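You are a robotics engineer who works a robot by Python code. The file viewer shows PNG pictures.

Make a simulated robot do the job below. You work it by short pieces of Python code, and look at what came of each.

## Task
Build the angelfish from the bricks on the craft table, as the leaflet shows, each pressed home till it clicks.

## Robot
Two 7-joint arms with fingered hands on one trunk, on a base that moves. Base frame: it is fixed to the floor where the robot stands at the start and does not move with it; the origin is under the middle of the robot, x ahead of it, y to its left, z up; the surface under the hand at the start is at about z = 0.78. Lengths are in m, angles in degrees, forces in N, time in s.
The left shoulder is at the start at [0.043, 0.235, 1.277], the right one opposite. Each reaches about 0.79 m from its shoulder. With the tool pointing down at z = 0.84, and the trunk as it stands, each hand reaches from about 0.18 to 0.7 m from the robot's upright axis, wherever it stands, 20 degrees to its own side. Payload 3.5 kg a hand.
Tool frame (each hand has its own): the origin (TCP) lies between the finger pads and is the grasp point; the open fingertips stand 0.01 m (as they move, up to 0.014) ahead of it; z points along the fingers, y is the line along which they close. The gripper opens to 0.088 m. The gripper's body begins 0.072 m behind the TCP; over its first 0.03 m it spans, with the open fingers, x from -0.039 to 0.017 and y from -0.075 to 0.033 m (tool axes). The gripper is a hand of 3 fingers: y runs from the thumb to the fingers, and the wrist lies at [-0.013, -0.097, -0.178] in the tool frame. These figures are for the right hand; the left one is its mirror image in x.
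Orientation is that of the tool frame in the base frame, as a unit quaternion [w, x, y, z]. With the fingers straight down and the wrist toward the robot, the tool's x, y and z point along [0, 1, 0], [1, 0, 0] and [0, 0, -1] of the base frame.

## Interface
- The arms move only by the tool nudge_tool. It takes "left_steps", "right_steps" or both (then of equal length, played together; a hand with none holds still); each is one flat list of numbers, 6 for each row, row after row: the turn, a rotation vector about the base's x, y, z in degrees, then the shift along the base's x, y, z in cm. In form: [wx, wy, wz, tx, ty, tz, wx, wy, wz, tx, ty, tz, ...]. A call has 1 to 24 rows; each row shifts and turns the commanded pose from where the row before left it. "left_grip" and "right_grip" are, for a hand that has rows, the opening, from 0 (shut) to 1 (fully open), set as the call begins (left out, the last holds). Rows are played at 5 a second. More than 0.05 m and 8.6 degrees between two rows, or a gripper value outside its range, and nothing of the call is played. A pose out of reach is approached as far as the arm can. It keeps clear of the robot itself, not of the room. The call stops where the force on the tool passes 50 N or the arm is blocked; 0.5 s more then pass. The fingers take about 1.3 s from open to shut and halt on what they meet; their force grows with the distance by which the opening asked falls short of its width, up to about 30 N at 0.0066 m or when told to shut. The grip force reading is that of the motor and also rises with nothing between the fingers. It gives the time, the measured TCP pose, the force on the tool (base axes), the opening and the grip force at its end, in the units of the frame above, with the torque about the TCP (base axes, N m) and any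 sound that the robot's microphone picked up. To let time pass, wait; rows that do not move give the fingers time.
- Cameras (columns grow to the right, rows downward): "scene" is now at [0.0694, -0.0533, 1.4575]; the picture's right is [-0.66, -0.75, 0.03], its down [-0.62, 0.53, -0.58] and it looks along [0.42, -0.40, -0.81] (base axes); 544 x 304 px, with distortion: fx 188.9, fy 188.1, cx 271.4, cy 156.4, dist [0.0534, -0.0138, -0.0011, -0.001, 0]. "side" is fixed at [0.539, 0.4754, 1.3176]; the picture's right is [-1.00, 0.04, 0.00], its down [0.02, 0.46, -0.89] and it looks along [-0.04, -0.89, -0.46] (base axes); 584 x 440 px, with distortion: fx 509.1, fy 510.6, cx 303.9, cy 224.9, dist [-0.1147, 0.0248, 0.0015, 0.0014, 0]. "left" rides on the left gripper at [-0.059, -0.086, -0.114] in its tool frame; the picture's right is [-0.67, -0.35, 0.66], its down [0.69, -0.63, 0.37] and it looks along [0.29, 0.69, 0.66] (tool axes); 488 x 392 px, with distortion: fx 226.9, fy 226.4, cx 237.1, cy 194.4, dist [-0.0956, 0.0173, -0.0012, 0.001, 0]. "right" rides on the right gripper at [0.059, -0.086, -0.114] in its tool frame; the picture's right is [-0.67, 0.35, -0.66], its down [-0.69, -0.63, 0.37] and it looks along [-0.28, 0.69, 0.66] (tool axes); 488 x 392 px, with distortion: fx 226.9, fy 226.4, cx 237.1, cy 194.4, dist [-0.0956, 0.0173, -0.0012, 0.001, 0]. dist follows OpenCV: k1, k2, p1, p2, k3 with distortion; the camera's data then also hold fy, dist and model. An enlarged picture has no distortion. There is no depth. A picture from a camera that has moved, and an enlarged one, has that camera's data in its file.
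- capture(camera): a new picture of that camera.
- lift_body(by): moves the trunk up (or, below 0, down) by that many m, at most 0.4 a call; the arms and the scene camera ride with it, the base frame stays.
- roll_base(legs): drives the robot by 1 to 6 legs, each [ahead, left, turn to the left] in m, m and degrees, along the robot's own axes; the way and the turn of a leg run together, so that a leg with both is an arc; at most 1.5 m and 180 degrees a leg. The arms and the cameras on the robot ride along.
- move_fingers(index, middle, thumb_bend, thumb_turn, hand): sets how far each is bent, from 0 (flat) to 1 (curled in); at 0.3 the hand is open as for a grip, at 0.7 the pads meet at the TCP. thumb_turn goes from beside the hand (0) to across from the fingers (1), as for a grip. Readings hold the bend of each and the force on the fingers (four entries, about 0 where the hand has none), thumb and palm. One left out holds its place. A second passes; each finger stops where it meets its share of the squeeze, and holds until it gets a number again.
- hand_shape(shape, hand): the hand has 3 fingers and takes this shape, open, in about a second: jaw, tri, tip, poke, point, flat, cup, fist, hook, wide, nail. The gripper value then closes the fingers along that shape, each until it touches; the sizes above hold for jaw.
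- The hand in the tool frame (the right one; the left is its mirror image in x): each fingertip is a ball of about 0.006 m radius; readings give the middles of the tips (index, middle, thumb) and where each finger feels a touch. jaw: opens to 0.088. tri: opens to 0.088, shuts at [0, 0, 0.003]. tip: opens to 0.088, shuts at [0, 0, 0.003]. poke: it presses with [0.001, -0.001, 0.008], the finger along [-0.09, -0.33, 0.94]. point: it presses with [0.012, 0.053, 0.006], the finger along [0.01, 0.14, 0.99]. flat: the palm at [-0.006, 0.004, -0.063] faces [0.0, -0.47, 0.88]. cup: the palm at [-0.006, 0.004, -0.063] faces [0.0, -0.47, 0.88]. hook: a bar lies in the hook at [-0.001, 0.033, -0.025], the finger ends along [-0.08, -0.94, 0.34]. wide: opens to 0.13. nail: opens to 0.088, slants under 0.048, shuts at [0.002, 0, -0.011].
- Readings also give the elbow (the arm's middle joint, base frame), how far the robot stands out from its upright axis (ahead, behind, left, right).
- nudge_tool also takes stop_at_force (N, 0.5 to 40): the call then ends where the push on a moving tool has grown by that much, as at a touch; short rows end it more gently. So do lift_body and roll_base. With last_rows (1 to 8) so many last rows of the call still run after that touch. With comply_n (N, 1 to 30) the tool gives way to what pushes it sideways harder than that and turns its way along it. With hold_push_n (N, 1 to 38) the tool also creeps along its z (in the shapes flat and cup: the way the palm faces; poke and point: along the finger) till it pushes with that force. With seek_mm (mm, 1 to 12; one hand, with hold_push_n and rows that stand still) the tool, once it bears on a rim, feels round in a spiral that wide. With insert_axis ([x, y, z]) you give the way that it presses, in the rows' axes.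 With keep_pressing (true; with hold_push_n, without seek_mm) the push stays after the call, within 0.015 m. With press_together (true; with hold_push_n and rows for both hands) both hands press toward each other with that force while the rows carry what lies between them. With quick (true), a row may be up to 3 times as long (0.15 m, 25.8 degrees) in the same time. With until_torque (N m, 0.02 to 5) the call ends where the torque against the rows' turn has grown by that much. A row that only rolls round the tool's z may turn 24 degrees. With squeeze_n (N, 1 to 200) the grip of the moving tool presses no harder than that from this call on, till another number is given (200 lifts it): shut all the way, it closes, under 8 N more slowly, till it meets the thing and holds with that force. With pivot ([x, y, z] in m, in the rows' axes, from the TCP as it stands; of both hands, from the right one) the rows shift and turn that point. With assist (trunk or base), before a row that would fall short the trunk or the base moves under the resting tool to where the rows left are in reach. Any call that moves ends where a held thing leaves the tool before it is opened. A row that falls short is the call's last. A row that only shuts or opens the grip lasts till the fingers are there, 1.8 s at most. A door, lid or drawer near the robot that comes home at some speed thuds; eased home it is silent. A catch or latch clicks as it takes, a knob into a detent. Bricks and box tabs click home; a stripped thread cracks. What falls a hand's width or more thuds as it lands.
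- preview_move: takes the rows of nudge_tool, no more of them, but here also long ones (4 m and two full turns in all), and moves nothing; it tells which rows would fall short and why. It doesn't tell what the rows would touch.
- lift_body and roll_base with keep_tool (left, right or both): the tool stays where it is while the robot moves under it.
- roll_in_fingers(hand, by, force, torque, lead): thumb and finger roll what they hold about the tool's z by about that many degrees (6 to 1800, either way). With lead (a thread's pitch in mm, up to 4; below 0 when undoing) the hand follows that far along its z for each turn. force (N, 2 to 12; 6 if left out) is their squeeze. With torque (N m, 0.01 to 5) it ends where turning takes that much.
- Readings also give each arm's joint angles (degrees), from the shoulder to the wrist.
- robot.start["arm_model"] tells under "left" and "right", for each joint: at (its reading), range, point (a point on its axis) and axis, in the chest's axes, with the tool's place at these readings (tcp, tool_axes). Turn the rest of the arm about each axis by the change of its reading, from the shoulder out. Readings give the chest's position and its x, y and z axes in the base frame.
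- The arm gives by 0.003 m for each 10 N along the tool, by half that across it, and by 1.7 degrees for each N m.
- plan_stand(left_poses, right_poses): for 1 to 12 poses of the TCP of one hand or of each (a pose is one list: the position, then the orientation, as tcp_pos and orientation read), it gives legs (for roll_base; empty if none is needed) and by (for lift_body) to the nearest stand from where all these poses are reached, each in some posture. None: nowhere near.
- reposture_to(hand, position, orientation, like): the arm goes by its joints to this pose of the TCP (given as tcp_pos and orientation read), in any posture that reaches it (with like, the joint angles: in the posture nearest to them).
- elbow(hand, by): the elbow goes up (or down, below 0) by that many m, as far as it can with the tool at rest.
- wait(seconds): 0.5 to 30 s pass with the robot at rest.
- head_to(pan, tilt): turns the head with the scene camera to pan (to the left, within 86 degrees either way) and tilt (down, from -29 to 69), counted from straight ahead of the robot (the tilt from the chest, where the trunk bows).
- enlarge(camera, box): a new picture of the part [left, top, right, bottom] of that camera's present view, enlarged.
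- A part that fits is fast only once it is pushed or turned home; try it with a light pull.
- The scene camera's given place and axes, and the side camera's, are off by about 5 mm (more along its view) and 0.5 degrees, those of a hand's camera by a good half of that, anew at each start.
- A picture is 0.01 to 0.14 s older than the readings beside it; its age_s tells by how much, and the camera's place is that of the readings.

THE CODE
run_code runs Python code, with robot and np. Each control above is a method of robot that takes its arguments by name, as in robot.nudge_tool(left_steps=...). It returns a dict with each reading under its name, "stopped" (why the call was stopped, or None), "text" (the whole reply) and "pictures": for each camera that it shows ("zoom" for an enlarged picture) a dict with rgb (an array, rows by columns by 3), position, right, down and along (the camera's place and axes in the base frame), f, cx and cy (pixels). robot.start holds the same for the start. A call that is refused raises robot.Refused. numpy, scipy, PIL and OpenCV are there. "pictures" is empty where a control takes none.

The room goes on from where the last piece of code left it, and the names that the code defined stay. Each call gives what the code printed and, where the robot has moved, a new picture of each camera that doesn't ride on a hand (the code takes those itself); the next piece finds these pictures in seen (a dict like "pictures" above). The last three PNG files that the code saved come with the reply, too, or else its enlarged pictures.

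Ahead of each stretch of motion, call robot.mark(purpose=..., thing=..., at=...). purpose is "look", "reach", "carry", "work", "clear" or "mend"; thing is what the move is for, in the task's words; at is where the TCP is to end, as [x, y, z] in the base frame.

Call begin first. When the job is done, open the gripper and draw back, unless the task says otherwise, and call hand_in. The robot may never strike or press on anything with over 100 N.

Request:
begin()

```text
The code runs in /workdir/runs/start0.
time_s: 0.0
left_tcp_pos: [0.4933, -0.0651, 1.1863]
left_orientation: [-0.001, 0.708, 0.707, 0.0]
left_force: [0.0, -0.7, -0.6]
left_ft_torque: [-0.04, 0.01, 0.02]
left_gripper_width: 0.0878
left_grip_force: 0.1
left_shape: jaw
left_bend: [0.3, 0.3, 0.3, 0.97]
left_finger forces: [0.0, 0.0, 0.1, 0.1, 0.0, 0.1]
left_fingertips: [[-0.0054, 0.0489, 0.0028], [0.0095, 0.0497, 0.0027], [0.0002, -0.0509, 0.0011]]
left_joint angles: [87.3, 17.2, -50.6, 88.1, 94.0, -131.9, 121.0]
left_elbow: [0.3443, 0.213, 1.265]
right_tcp_pos: [0.258, -0.3856, 1.0042]
right_orientation: [0.0, 0.707, 0.707, 0.0]
right_force: [0.5, -0.1, -0.1]
right_ft_torque: [0.02, 0.01, -0.01]
right_gripper_width: 0.0875
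right_grip_force: 0.1
right_shape: jaw
right_bend: [0.3, 0.3, 0.3, 0.97]
right_finger forces: [0.0, 0.0, 0.0, 0.1, 0.1, 0.0]
right_fingertips: [[0.0049, 0.0488, 0.002], [-0.0092, 0.0497, 0.0025], [0.0004, -0.0501, 0.0009]]
right_joint angles: [-60.7, 84.0, 33.4, 143.8, 54.8, -50.4, 66.3]
right_elbow: [-0.0739, -0.5304, 1.2877]
trunk travel left (down, up): [-0.335, 0.12]
robot x, y, heading: [0.0013, 0.0022, -0.1]
stands out: [0.557, 0.23, 0.301, 0.598]
chest position: [-0.016, -0.0018, 1.2598]
chest axes: [[0.9992, 0.0001, -0.041], [0.0, 1.0, 0.0018], [0.041, -0.0018, 0.9992]]
head pan, tilt: [-41.5, 52.6]
at 0 s; pictures: scene, side
```

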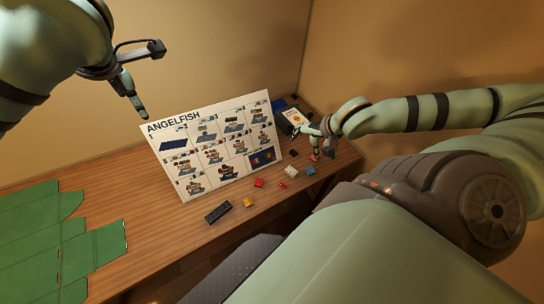

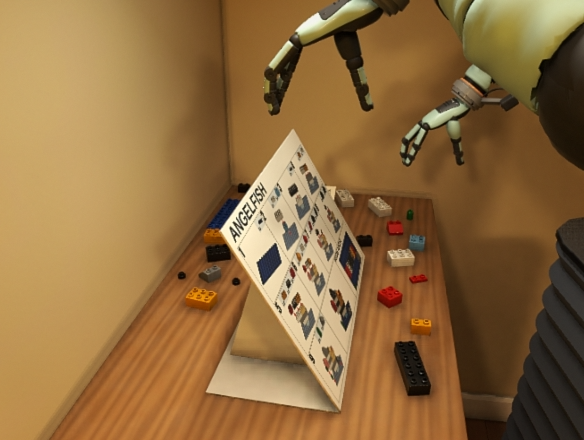

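```python
from PIL import Image
import os
print(robot.start.keys())
for k,v in robot.start['pictures'].items():
    print(k,{a:b for a,b in v.items() if a!='rgb'})
r=robot.enlarge(camera='scene',box=[130,80,300,210])
z=r['pictures']['zoom']; print(z['rgb'].shape,{a:b for a,b in z.items() if a!='rgb'})
print(r['text'])
print(robot.start['arm_model'])
```

```text
dict_keys(['stopped', 'text', 'time_s', 'left_tcp_pos', 'left_orientation', 'left_force', 'left_ft_torque', 'left_gripper_width', 'left_grip_force', 'left_shape', 'left_bend', 'left_finger forces', 'left_fingertips', 'left_joint angles', 'left_elbow', 'right_tcp_pos', 'right_orientation', 'right_force', 'right_ft_torque', 'right_gripper_width', 'right_grip_force', 'right_shape', 'right_bend', 'right_finger forces', 'right_fingertips', 'right_joint angles', 'right_elbow', 'trunk travel left (down, up)', 'robot x, y, heading', 'stands out', 'chest position', 'chest axes', 'head pan, tilt', 'pictures', 'arm_model'])
scene {'position': array([ 0.0694, -0.0533,  1.4575]), 'right': array([-0.6616, -0.7494,  0.0258]), 'down': array([-0.6197,  0.527 , -0.5816]), 'along': array([ 0.4222, -0.4008, -0.8131]), 'f': 188.9, 'cx': 271.4, 'cy': 156.4, 'fy': 188.1, 'dist': array([ 0.0534, -0.0138, -0.0011, -0.001 ,  0.    ]), 'model': 'radial', 'age_s': 0.044}
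right {'position': array([ 0.1725, -0.3263,  1.1188]), 'right': array([ 0.3498, -0.6699,  0.6548]), 'down': array([-0.6303, -0.6855, -0.3645]), 'along': array([ 0.6931, -0.2852, -0.662 ]), 'f': 226.9, 'cx': 237.1, 'cy': 194.4, 'fy': 226.4, 'dist': array([-0.0956,  0.0173, -0.0012,  0.001 ,  0.    ]), 'model': 'radial', 'age_s': 0.02}
left {'position': array([ 0.4056, -0.1245,  1.301 ]), 'right': array([-0.3492, -0.6703, -0.6548]), 'down': array([-0.6298,  0.6854, -0.3656]), 'along': array([ 0.6939,  0.2847, -0.6614]), 'f': 226.9, 'cx': 237.1, 'cy': 194.4, 'fy': 226.4, 'dist': array([-0.0956,  0.0173, -0.0012,  0.001 ,  0.    ]), 'model': 'radial', 'age_s': 0.043}
side {'position': array([0.539 , 0.4754, 1.3176]), 'right': array([-0.9992,  0.0409,  0.    ]), 'down': array([ 0.0187,  0.4575, -0.889 ]), 'along': array([-0.0364, -0.8883, -0.4579]), 'f': 509.1, 'cx': 303.9, 'cy': 224.9, 'fy': 510.6, 'dist': array([-0.1147,  0.0248,  0.0015,  0.0014,  0.    ]), 'model': 'radial', 'age_s': 0.035}
(307, 544, 3) {'position': array([ 0.0694, -0.0533,  1.4575]), 'right': array([-0.6616, -0.7494,  0.0258]), 'down': array([-0.6197,  0.527 , -0.5816]), 'along': array([ 0.4222, -0.4008, -0.8131]), 'f': 447.8, 'cx': 401.3, 'cy': 179.9, 'age_s': 0.044}
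2.37 times; it has an f, cx and cy of its own
{'left': {'at': [87.32, 17.2, -50.56, 88.07, 93.99, -131.87, 121.0], 'range': [[-66.0, 170.0], [-23.0, 147.0], [-147.0, 147.0], [2.0, 144.0], [-164.0, 164.0], [-164.0, 164.0], [-172.0, 172.0]], 'point': [[0.0382, 0.1752, 0.0008], [0.0581, 0.237, 0.0189], [0.1483, 0.2383, 0.015], [0.3597, 0.2145, 0.0168], [0.3943, 0.1313, 0.0498], [0.4065, -0.0482, 0.1233], [0.4414, -0.0483, 0.0808]], 'axis': [[0.0003, -0.9559, -0.2938], [0.0454, -0.2935, 0.9549], [-0.999, -0.0139, 0.0432], [-0.0347, -0.3806, -0.9241], [-0.0629, 0.9237, -0.378], [-0.891, 0.446, -0.085], [-0.634, 0.0023, 0.7733]], 'slides': [False, False, False, False, False, False, False], 'tcp': [0.5106, -0.0614, -0.0504], 'tool_axes': [[0.0003, 1.0, -0.0027], [0.9992, -0.0002, 0.041], [0.041, -0.0027, -0.9992]]}, 'right': {'at': [-60.69, 84.03, 33.39, 143.75, 54.82, -50.38, 66.35], 'range': [[-66.0, 170.0], [-23.0, 147.0], [-147.0, 147.0], [2.0, 144.0], [-164.0, 164.0], [-164.0, 164.0], [-172.0, 172.0]], 'point': [[0.0382, -0.1708, 0.0014], [0.0208, -0.2352, 0.0112], [-0.0102, -0.3196, 0.0193], [-0.058, -0.5268, 0.0267], [0.0273, -0.5009, -0.0088], [0.1789, -0.3944, -0.0679], [0.2137, -0.3945, -0.1104]], 'axis': [[-0.0005, -0.9548, 0.2972], [-0.4908, 0.2592, 0.8319], [-0.3431, -0.9351, 0.0889], [0.3986, -0.0592, 0.9152], [0.7796, 0.5475, -0.3041], [0.9307, -0.3464, 0.1174], [0.6342, -0.0022, -0.7732]], 'slides': [False, False, False, False, False, False, False], 'tcp': [0.283, -0.3823, -0.2416], 'tool_axes': [[-0.0007, 1.0, -0.0034], [0.9992, 0.0008, 0.0411], [0.0411, -0.0033, -0.9992]]}}
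at 0 s; pictures: 002_zoom.png
```

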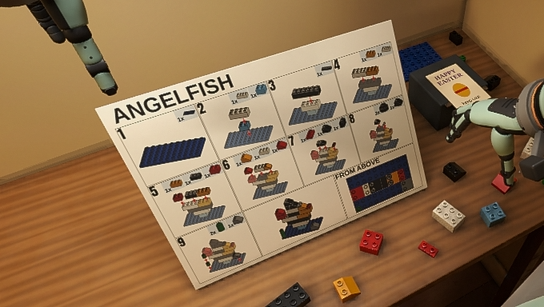

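```python
def zoom(cam,box,name=None,scale=2):
    r=robot.enlarge(camera=cam,box=[int(b) for b in box])
    z=r['pictures']['zoom']
    if name:
        im=Image.fromarray(z['rgb']); im=im.resize((int(im.width*scale),int(im.height*scale)),Image.LANCZOS); im.save(name+'.png')
    return z
zoom('scene',[140,108,230,158],'a')
zoom('scene',[200,88,290,138],'b')
zoom('scene',[160,150,250,200],'c')
```

```text
at 0 s; pictures: a.png, b.png, c.png
```

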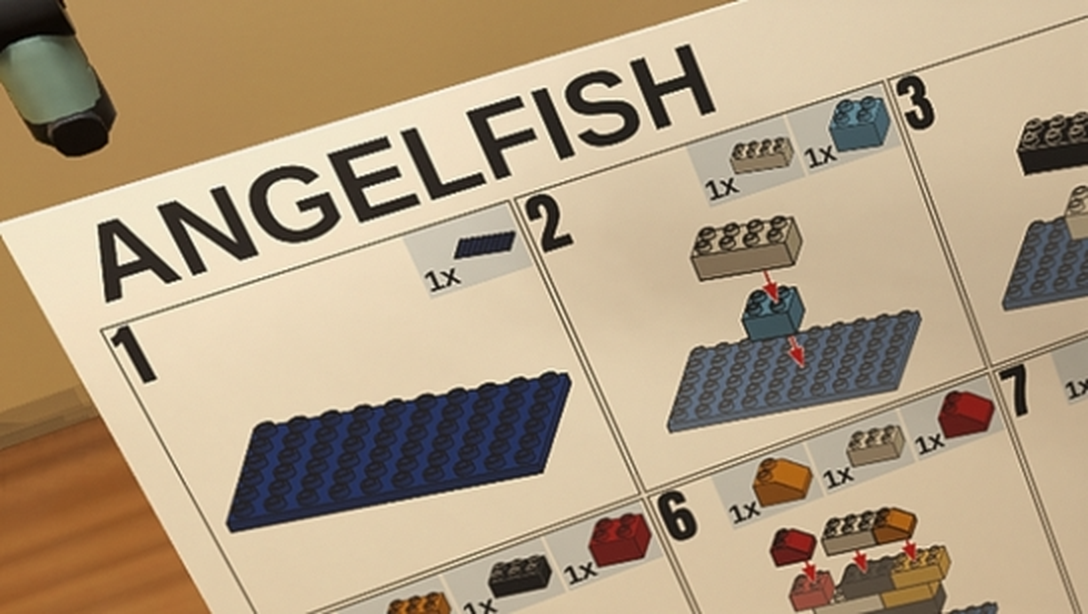

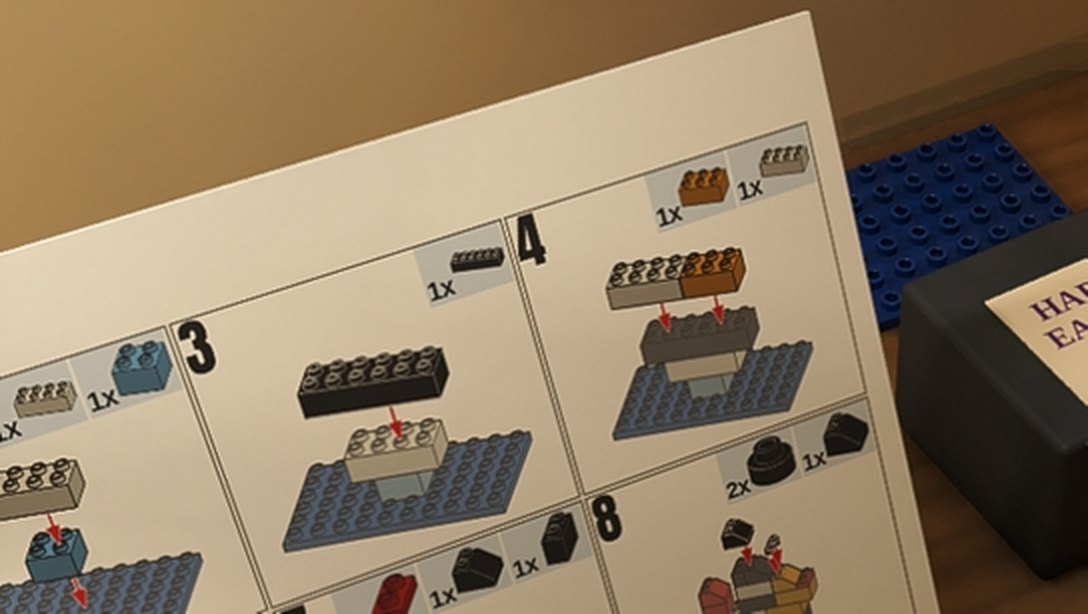

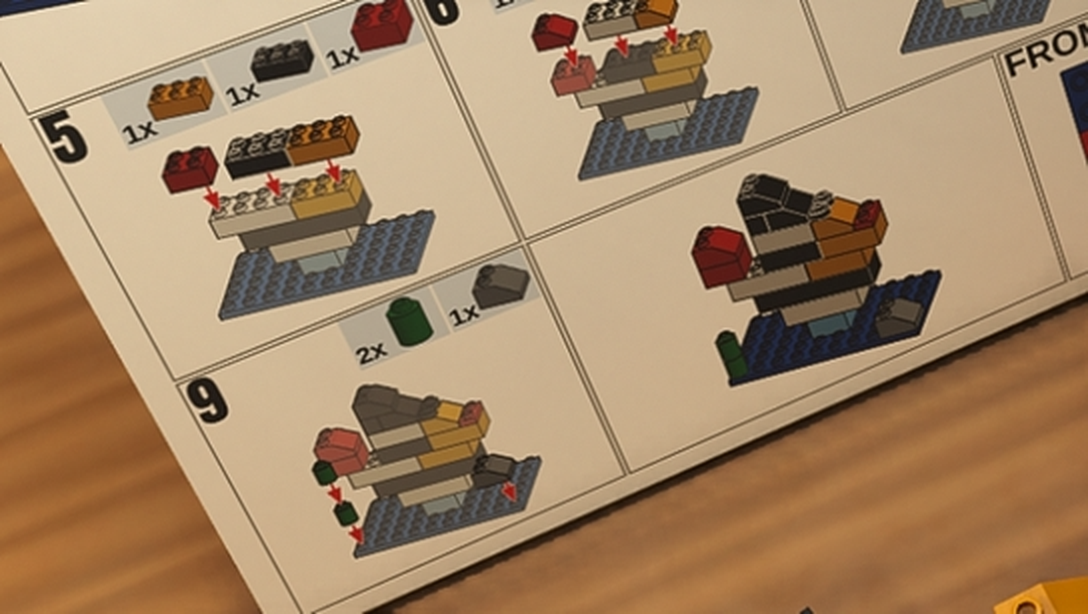

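```python
zoom('scene',[205,122,295,172],'a')
for c in ['left','right']:
    r=robot.capture(camera=c); p=r['pictures'][c]
    Image.fromarray(p['rgb']).resize((976,784),Image.LANCZOS).save(c+'.png')
```

```text
at 0 s; pictures: a.png, left.png, right.png
```

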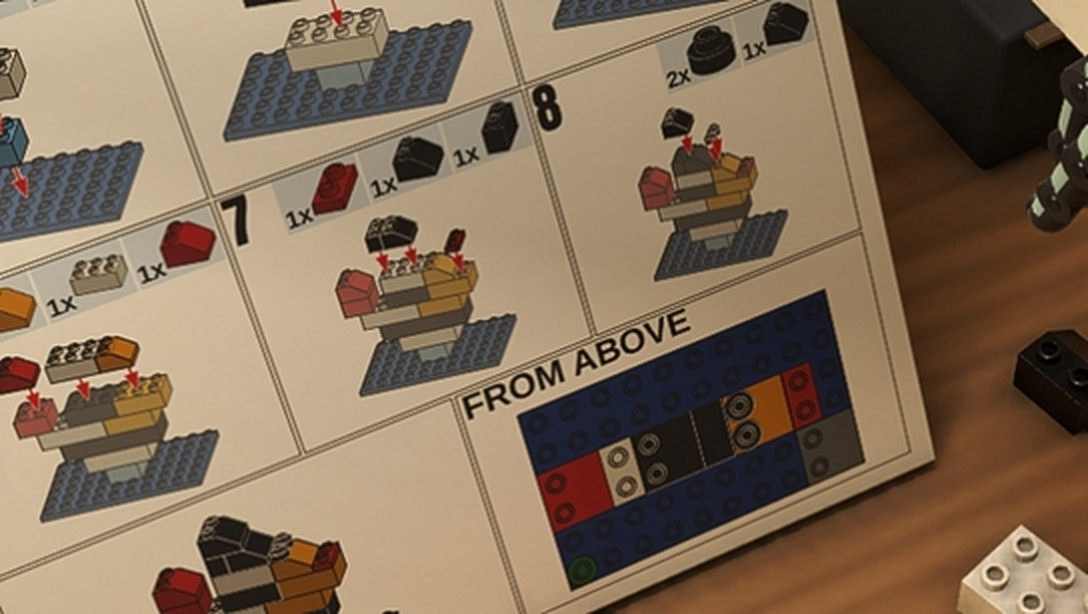

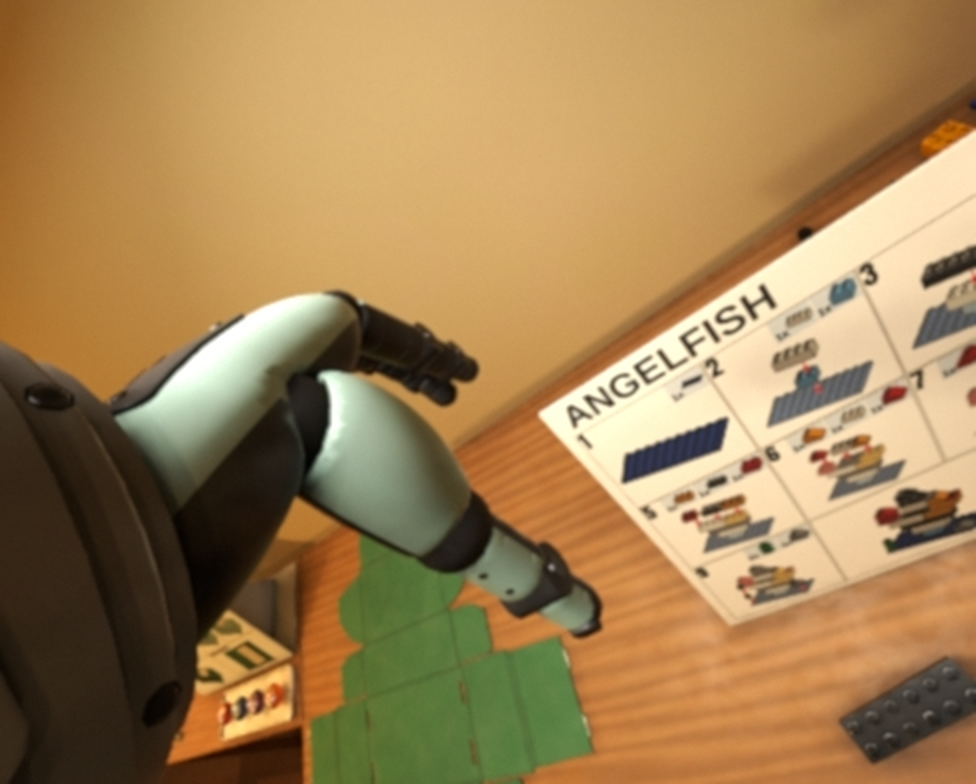

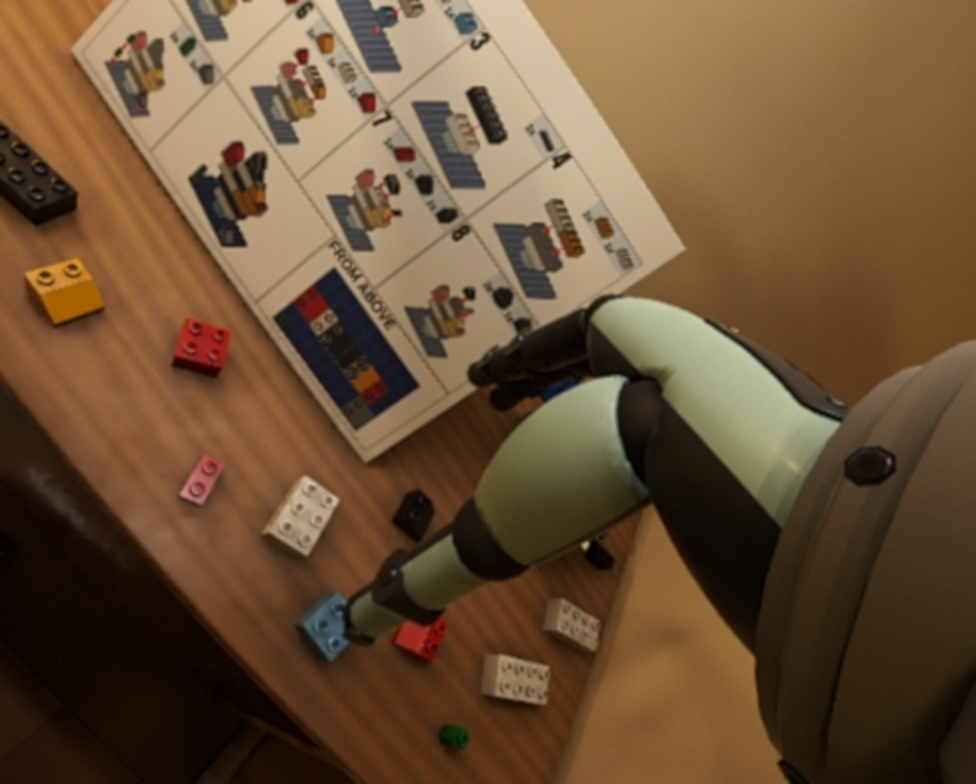

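```python
zoom('side',[160,170,320,320],'a',1.8)
zoom('side',[315,175,455,295],'b',1.8)
zoom('side',[330,270,480,410],'c',1.8)
```

```text
at 0 s; pictures: a.png, b.png, c.png
```

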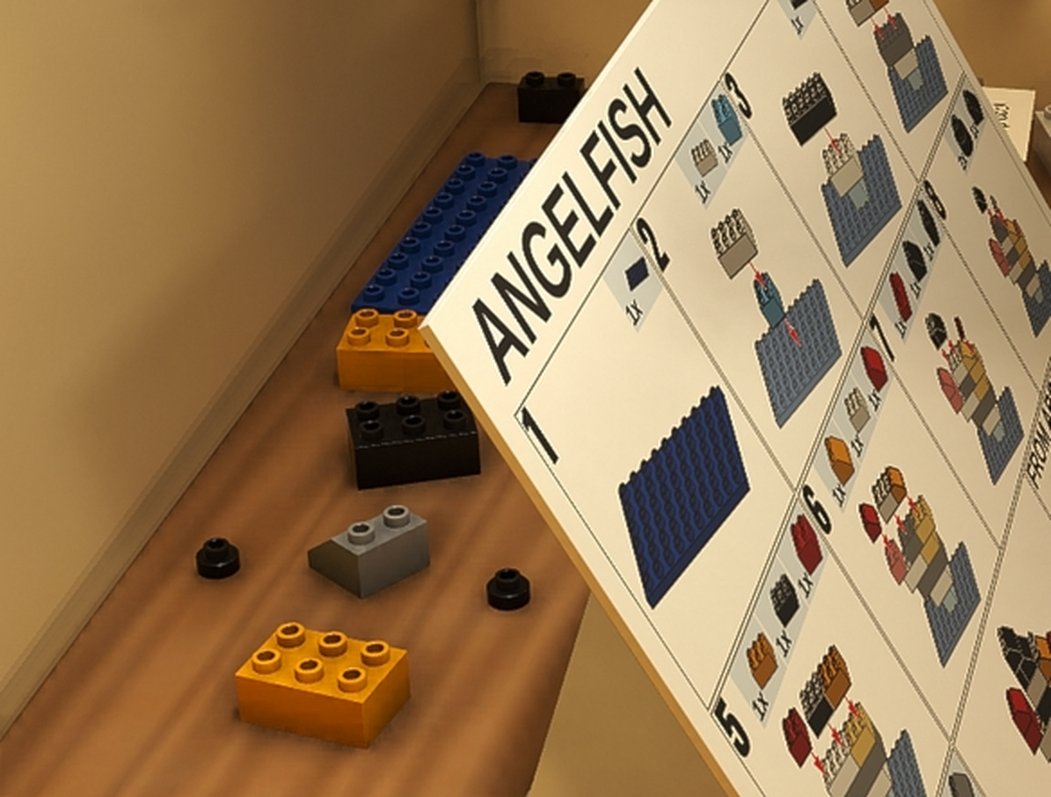

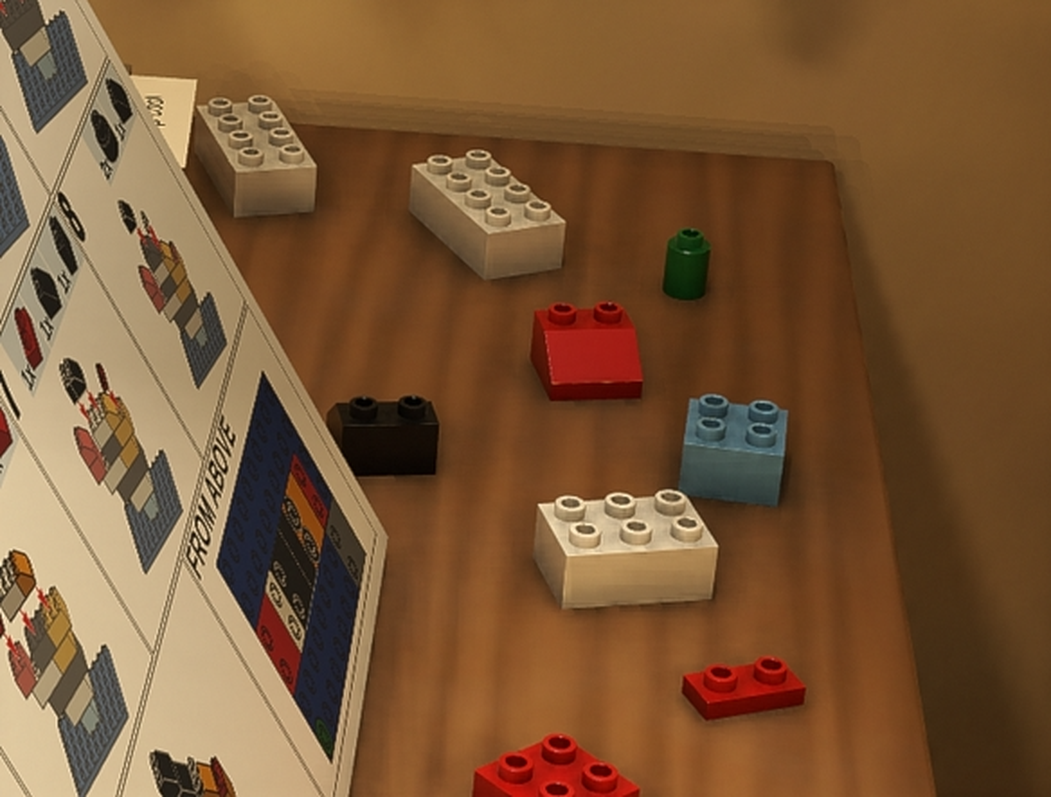

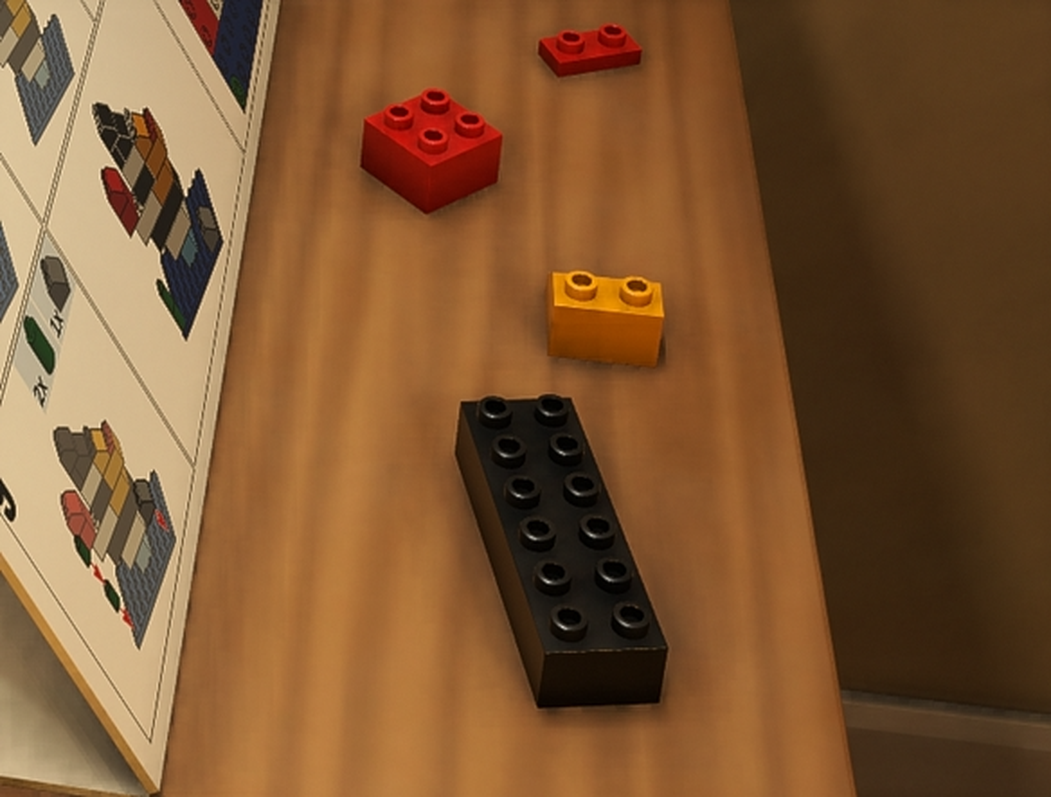

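```python
zoom('scene',[255,85,345,135],'a')
zoom('scene',[245,135,335,195],'b')
zoom('scene',[190,170,300,232],'c')
```

```text
at 0 s; pictures: a.png, b.png, c.png
```

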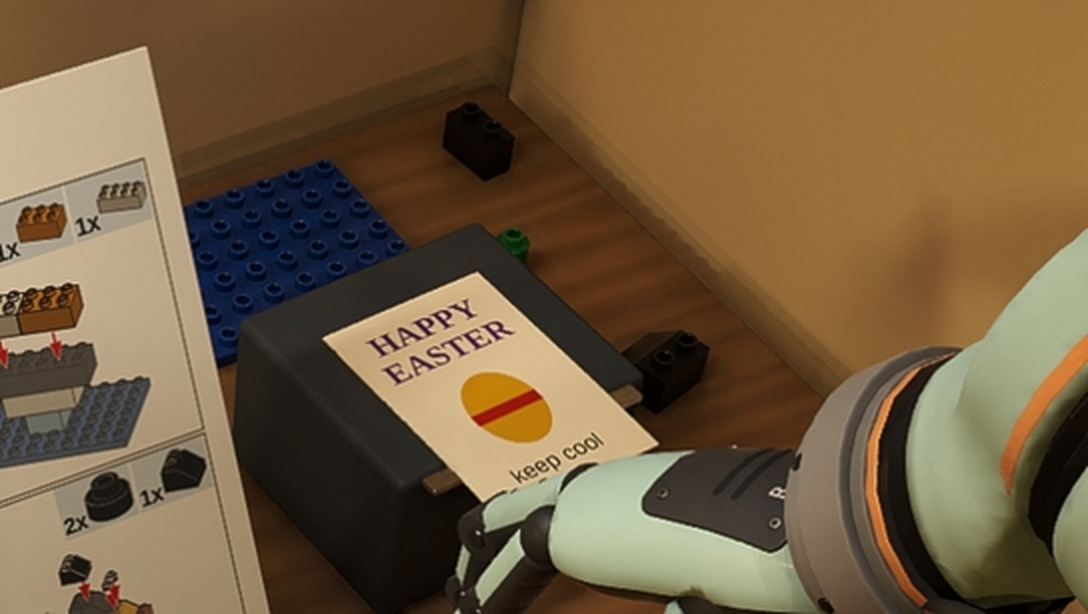

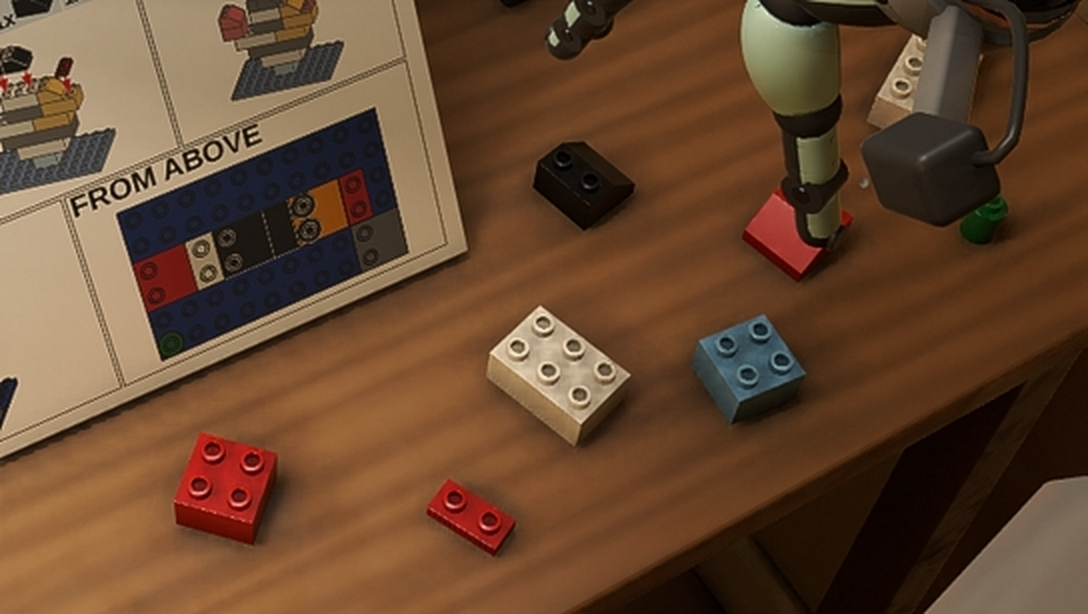

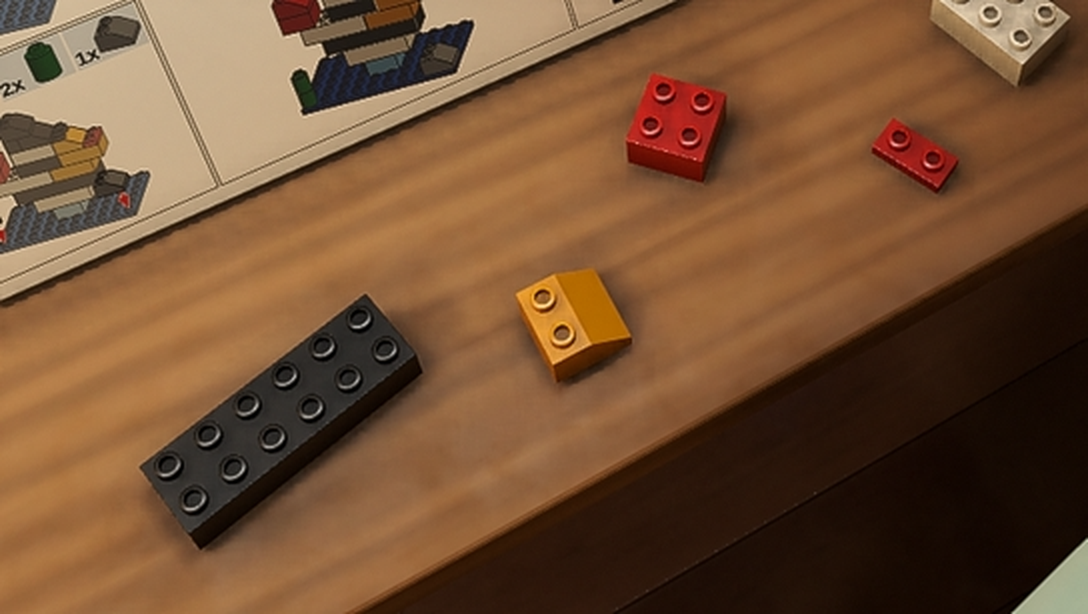

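```python
import cv2
from scipy.spatial.transform import Rotation as Rot
np.set_printoptions(precision=4,suppress=True,linewidth=160)
def K_of(c):
    return np.array([[c['f'],0,c['cx']],[0,c.get('fy',c['f']),c['cy']],[0,0,1.]])
def D_of(c):
    d=c.get('dist'); return np.zeros(5) if d is None else np.array(d,float)
def R_of(c):
    R=np.array([c['right'],c['down'],c['along']],float)
    u,s,vt=np.linalg.svd(R); return u@vt
def proj(c,P):
    P=np.asarray(P,float); sh=P.shape[:-1]; P=P.reshape(-1,3)
    Q=(P-c['position'])@R_of(c).T
    x=Q[:,0]/Q[:,2]; y=Q[:,1]/Q[:,2]; k1,k2,p1,p2,k3=D_of(c)
    r2=x*x+y*y; f=1+k1*r2+k2*r2**2+k3*r2**3
    xd=x*f+2*p1*x*y+p2*(r2+2*x*x); yd=y*f+p1*(r2+2*y*y)+2*p2*x*y
    K=K_of(c)
    return np.stack([K[0,0]*xd+K[0,2],K[1,1]*yd+K[1,2]],-1).reshape(sh+(2,))
def ray(c,u,v):
    p=cv2.undistortPoints(np.array([[[u,v]]],float),K_of(c),D_of(c))[0,0]
    d=R_of(c).T@np.array([p[0],p[1],1.]); return d/np.linalg.norm(d)
def onz(c,u,v,z):
    d=ray(c,u,v); return c['position']+d*(z-c['position'][2])/d[2]
def tri(obs):
    A=np.zeros((3,3));b=np.zeros(3)
    for c,u,v in obs:
        d=ray(c,u,v);M=np.eye(3)-np.outer(d,d);A+=M;b+=M@c['position']
    P=np.linalg.solve(A,b)
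    res=[np.linalg.norm((np.eye(3)-np.outer(ray(c,u,v),ray(c,u,v)))@(P-c['position'])) for c,u,v in obs]
    return P,np.array(res)
def warp_plane(c,O,ex,ey,w,h,res):
    U,V=np.meshgrid(np.arange(int(w/res))*res,np.arange(int(h/res))*res)
    P=np.array(O)+U[...,None]*np.array(ex)+V[...,None]*np.array(ey)
    uv=proj(c,P).astype(np.float32)
    return cv2.remap(c['rgb'],uv[...,0],uv[...,1],cv2.INTER_CUBIC)
def topmap(c,x0,x1,y0,y1,z,res=0.0005,grid=0.05):
    # up = +x, left = +y
    im=warp_plane(c,[x1,y1,z],[0,-1,0],[-1,0,0],y1-y0,x1-x0,res).copy()
    if grid:
        for x in np.arange(np.ceil(x0/grid)*grid,x1,grid):
            v=int(round((x1-x)/res)); cv2.line(im,(0,v),(12,v),(0,255,0),1); cv2.putText(im,'%.2f'%x,(14,v+4),0,0.4,(0,255,0),1)
            for y in np.arange(np.ceil(y0/grid)*grid,y1,grid):
                u=int(round((y1-y)/res)); cv2.drawMarker(im,(u,v),(0,255,0),cv2.MARKER_CROSS,5,1)
        for y in np.arange(np.ceil(y0/grid)*grid,y1,grid):
            u=int(round((y1-y)/res)); cv2.putText(im,'%.2f'%y,(u-16,12),0,0.4,(0,255,0),1)
    return im
def save(im,name): Image.fromarray(im).save(name+'.png')
zs=zoom('scene',[170,80,340,235]); zd=zoom('side',[150,170,480,420])
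print(zs['rgb'].shape,zd['rgb'].shape)
save(topmap(zs,0.2,0.8,-0.85,0.0,0.799,0.0008),'a')
save(topmap(zd,0.2,0.8,-0.85,0.0,0.799,0.0008),'b')
```

```text
(307, 544, 3) (443, 584, 3)
at 0 s; pictures: a.png, b.png
```

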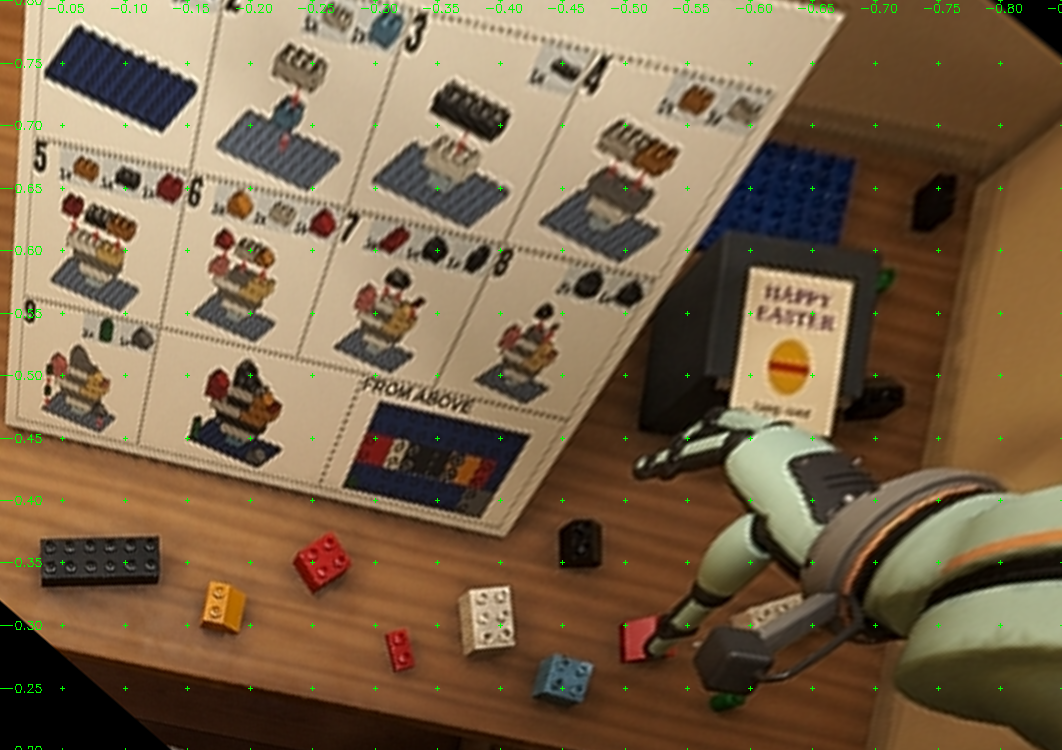

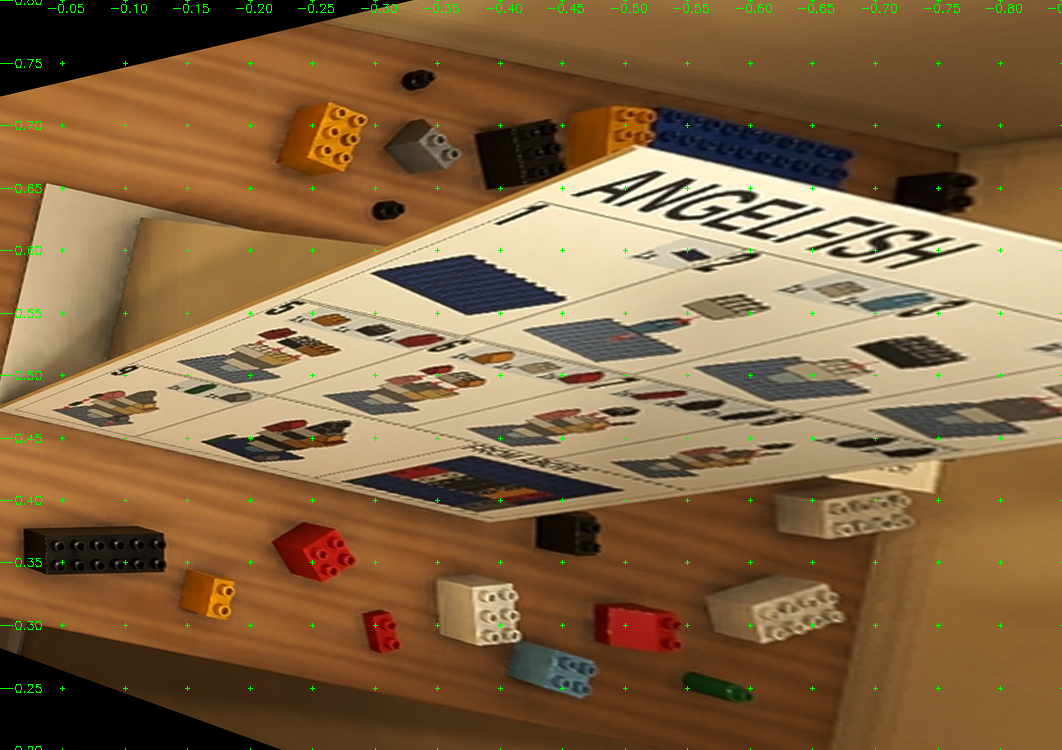

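```python
def mosaic(cam,box,step=None):
    # tiles at 6x, returned as list of pinhole pictures
    W,H={'scene':(544,304),'side':(584,440),'left':(488,392),'right':(488,392)}[cam]
    w,h=W//6,H//6; out=[]
    xs=np.linspace(box[0],box[2]-w,max(1,int(np.ceil((box[2]-box[0]-w)/(w*0.8)))+1))
    ys=np.linspace(box[1],box[3]-h,max(1,int(np.ceil((box[3]-box[1]-h)/(h*0.8)))+1))
    for y in ys:
        for x in xs:
            out.append(zoom(cam,[x,y,x+w,y+h]))
    return out
def warp_multi(tiles,O,ex,ey,w,h,res):
    U,V=np.meshgrid(np.arange(int(w/res))*res,np.arange(int(h/res))*res)
    P=np.array(O)+U[...,None]*np.array(ex)+V[...,None]*np.array(ey)
    acc=np.zeros(U.shape+(3,));ws=np.zeros(U.shape)
    for c in tiles:
        uv=proj(c,P).astype(np.float32); H,W=c['rgb'].shape[:2]
        wt=np.clip(np.minimum(np.minimum(uv[...,0],W-1-uv[...,0]),np.minimum(uv[...,1],H-1-uv[...,1])),0,30)
        if wt.max()==0: continue
        acc+=wt[...,None]*cv2.remap(c['rgb'],uv[...,0],uv[...,1],cv2.INTER_CUBIC); ws+=wt
    return (acc/np.maximum(ws,1e-6)[...,None]).astype(np.uint8)
S0=robot.start['pictures']
sc,sd,rc,lc=S0['scene'],S0['side'],S0['right'],S0['left']
TL=tri([(sc,139.5,124.5),(sd,221,229),(lc,269,206)]);TR=tri([(sc,267,89),(sd,293,129),(rc,342,124)])
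BL=tri([(sc,184,203),(sd,341,411),(rc,36,25),(lc,366,313)]);BR=tri([(sc,283,158.5),(sd,366,257),(rc,183,231)])
print(TL,TR,BL,BR,sep='\n')
tl,tr,bl,br=TL[0],TR[0],BL[0],BR[0]
ex=(tr-tl+br-bl);ex/=np.linalg.norm(ex);ey=(bl-tl+br-tr);ey-=ex*(ex@ey);ey/=np.linalg.norm(ey)
print(ex,ey,np.linalg.norm(tr-tl),np.linalg.norm(bl-tl))
T_sc=mosaic('scene',[135,85,340,232])
T_rc=mosaic('right',[0,0,345,392])
im=warp_multi(T_sc,tl-0.005*ex-0.005*ey,ex,ey,0.43,0.31,0.0003);save(im,'a')
im=warp_multi(T_rc,tl-0.005*ex-0.005*ey,ex,ey,0.43,0.31,0.0003);save(im,'b')
```

```text
(array([ 0.6126, -0.045 ,  1.0451]), array([0.005 , 0.0011, 0.0053]))
(array([ 0.5217, -0.4499,  1.0412]), array([0.0038, 0.0013, 0.003 ]))
(array([ 0.4647, -0.0097,  0.7838]), array([0.0058, 0.0044, 0.0036, 0.0078]))
(array([ 0.3744, -0.4183,  0.7791]), array([0.0052, 0.0009, 0.0055]))
[-0.2174 -0.976  -0.0104] [-0.4867  0.1176 -0.8656] 0.41496003187632186 0.3023671693666892
at 0 s; pictures: a.png, b.png
```

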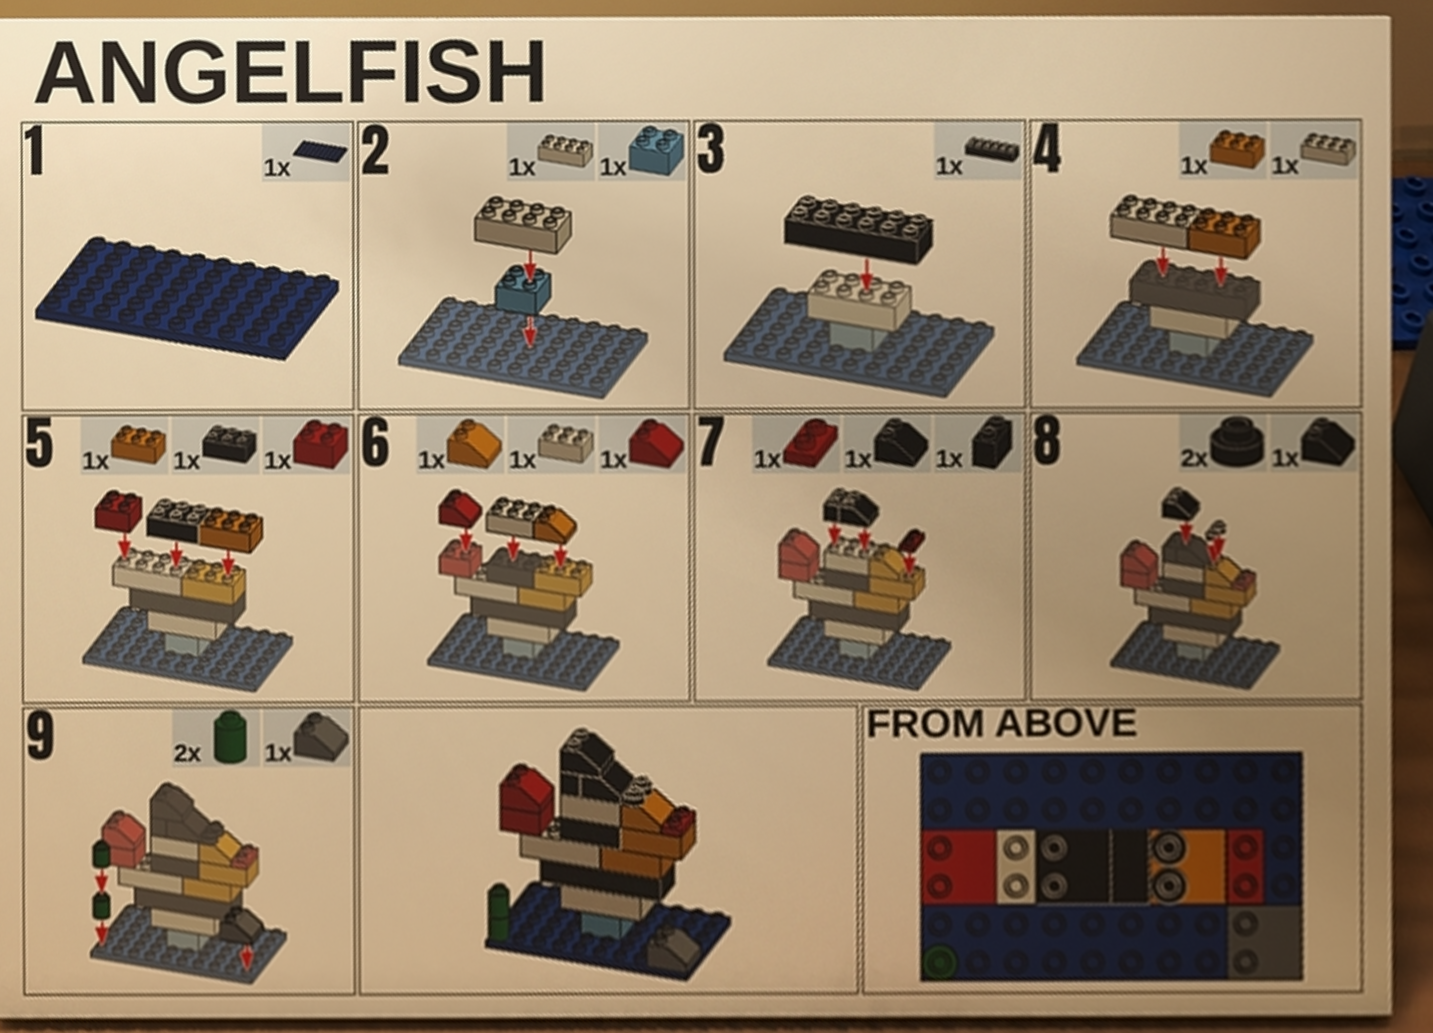

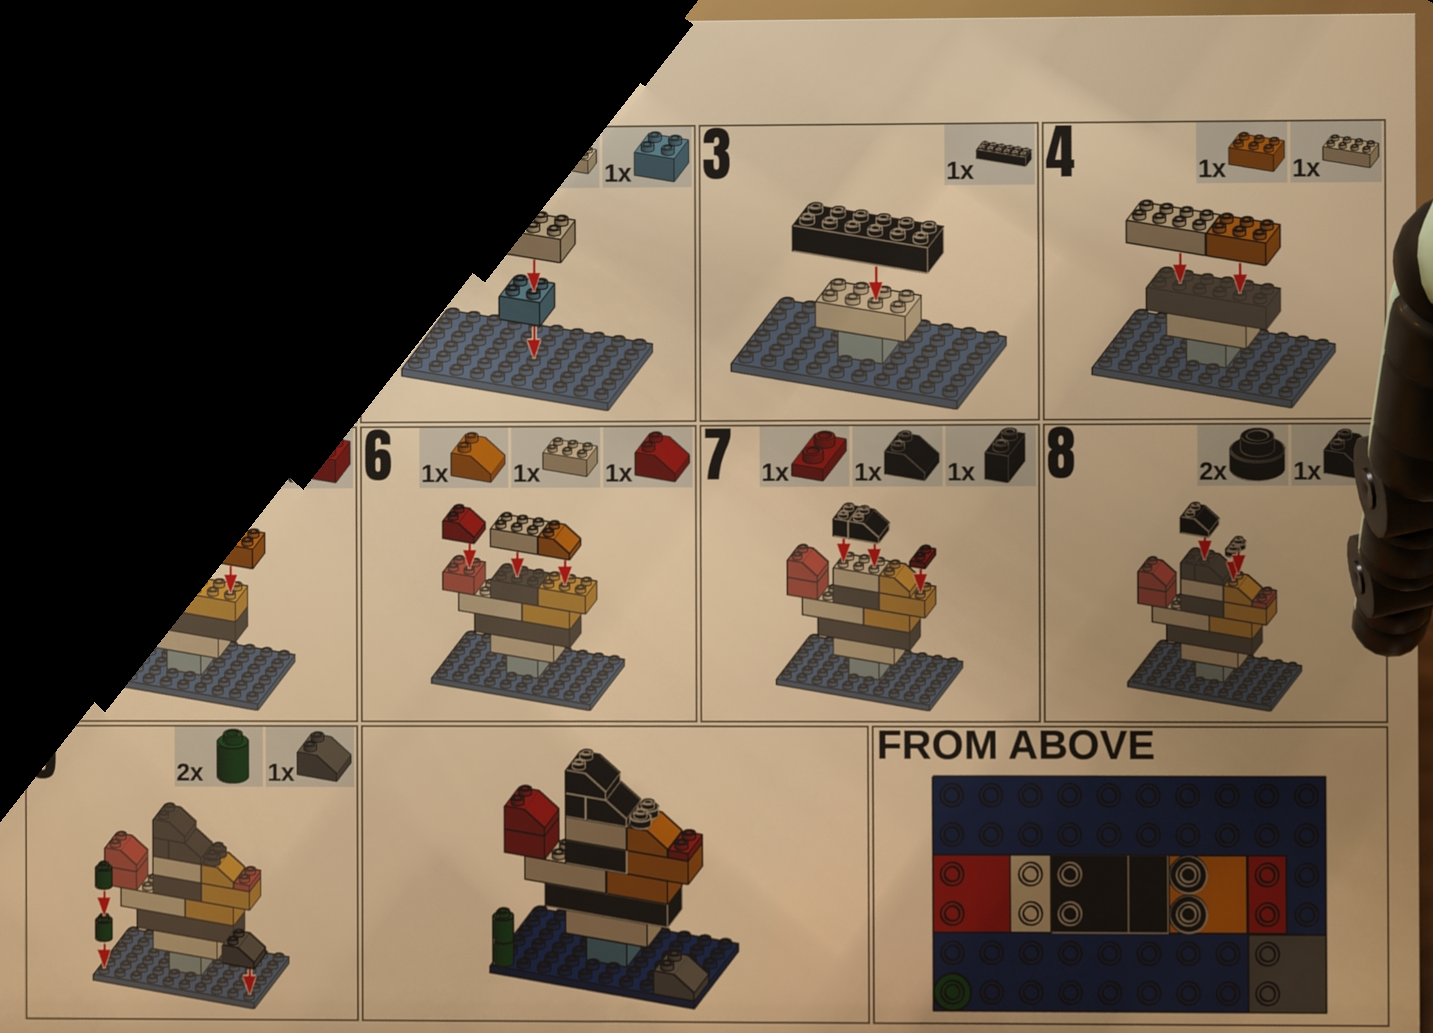

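```python
O=tl-0.005*ex-0.005*ey
def crop(T,u0,v0,u1,v1,res):
    return warp_multi(T,O+u0*0.0003*ex+v0*0.0003*ey,ex,ey,(u1-u0)*0.0003,(v1-v0)*0.0003,res)
save(crop(T_rc,460,730,770,1020,0.00008),'a')
save(crop(T_rc,700,170,1380,420,0.00013),'b')
save(crop(T_rc,400,490,1330,720,0.00016),'c')
```

```text
at 0 s; pictures: a.png, b.png, c.png
```

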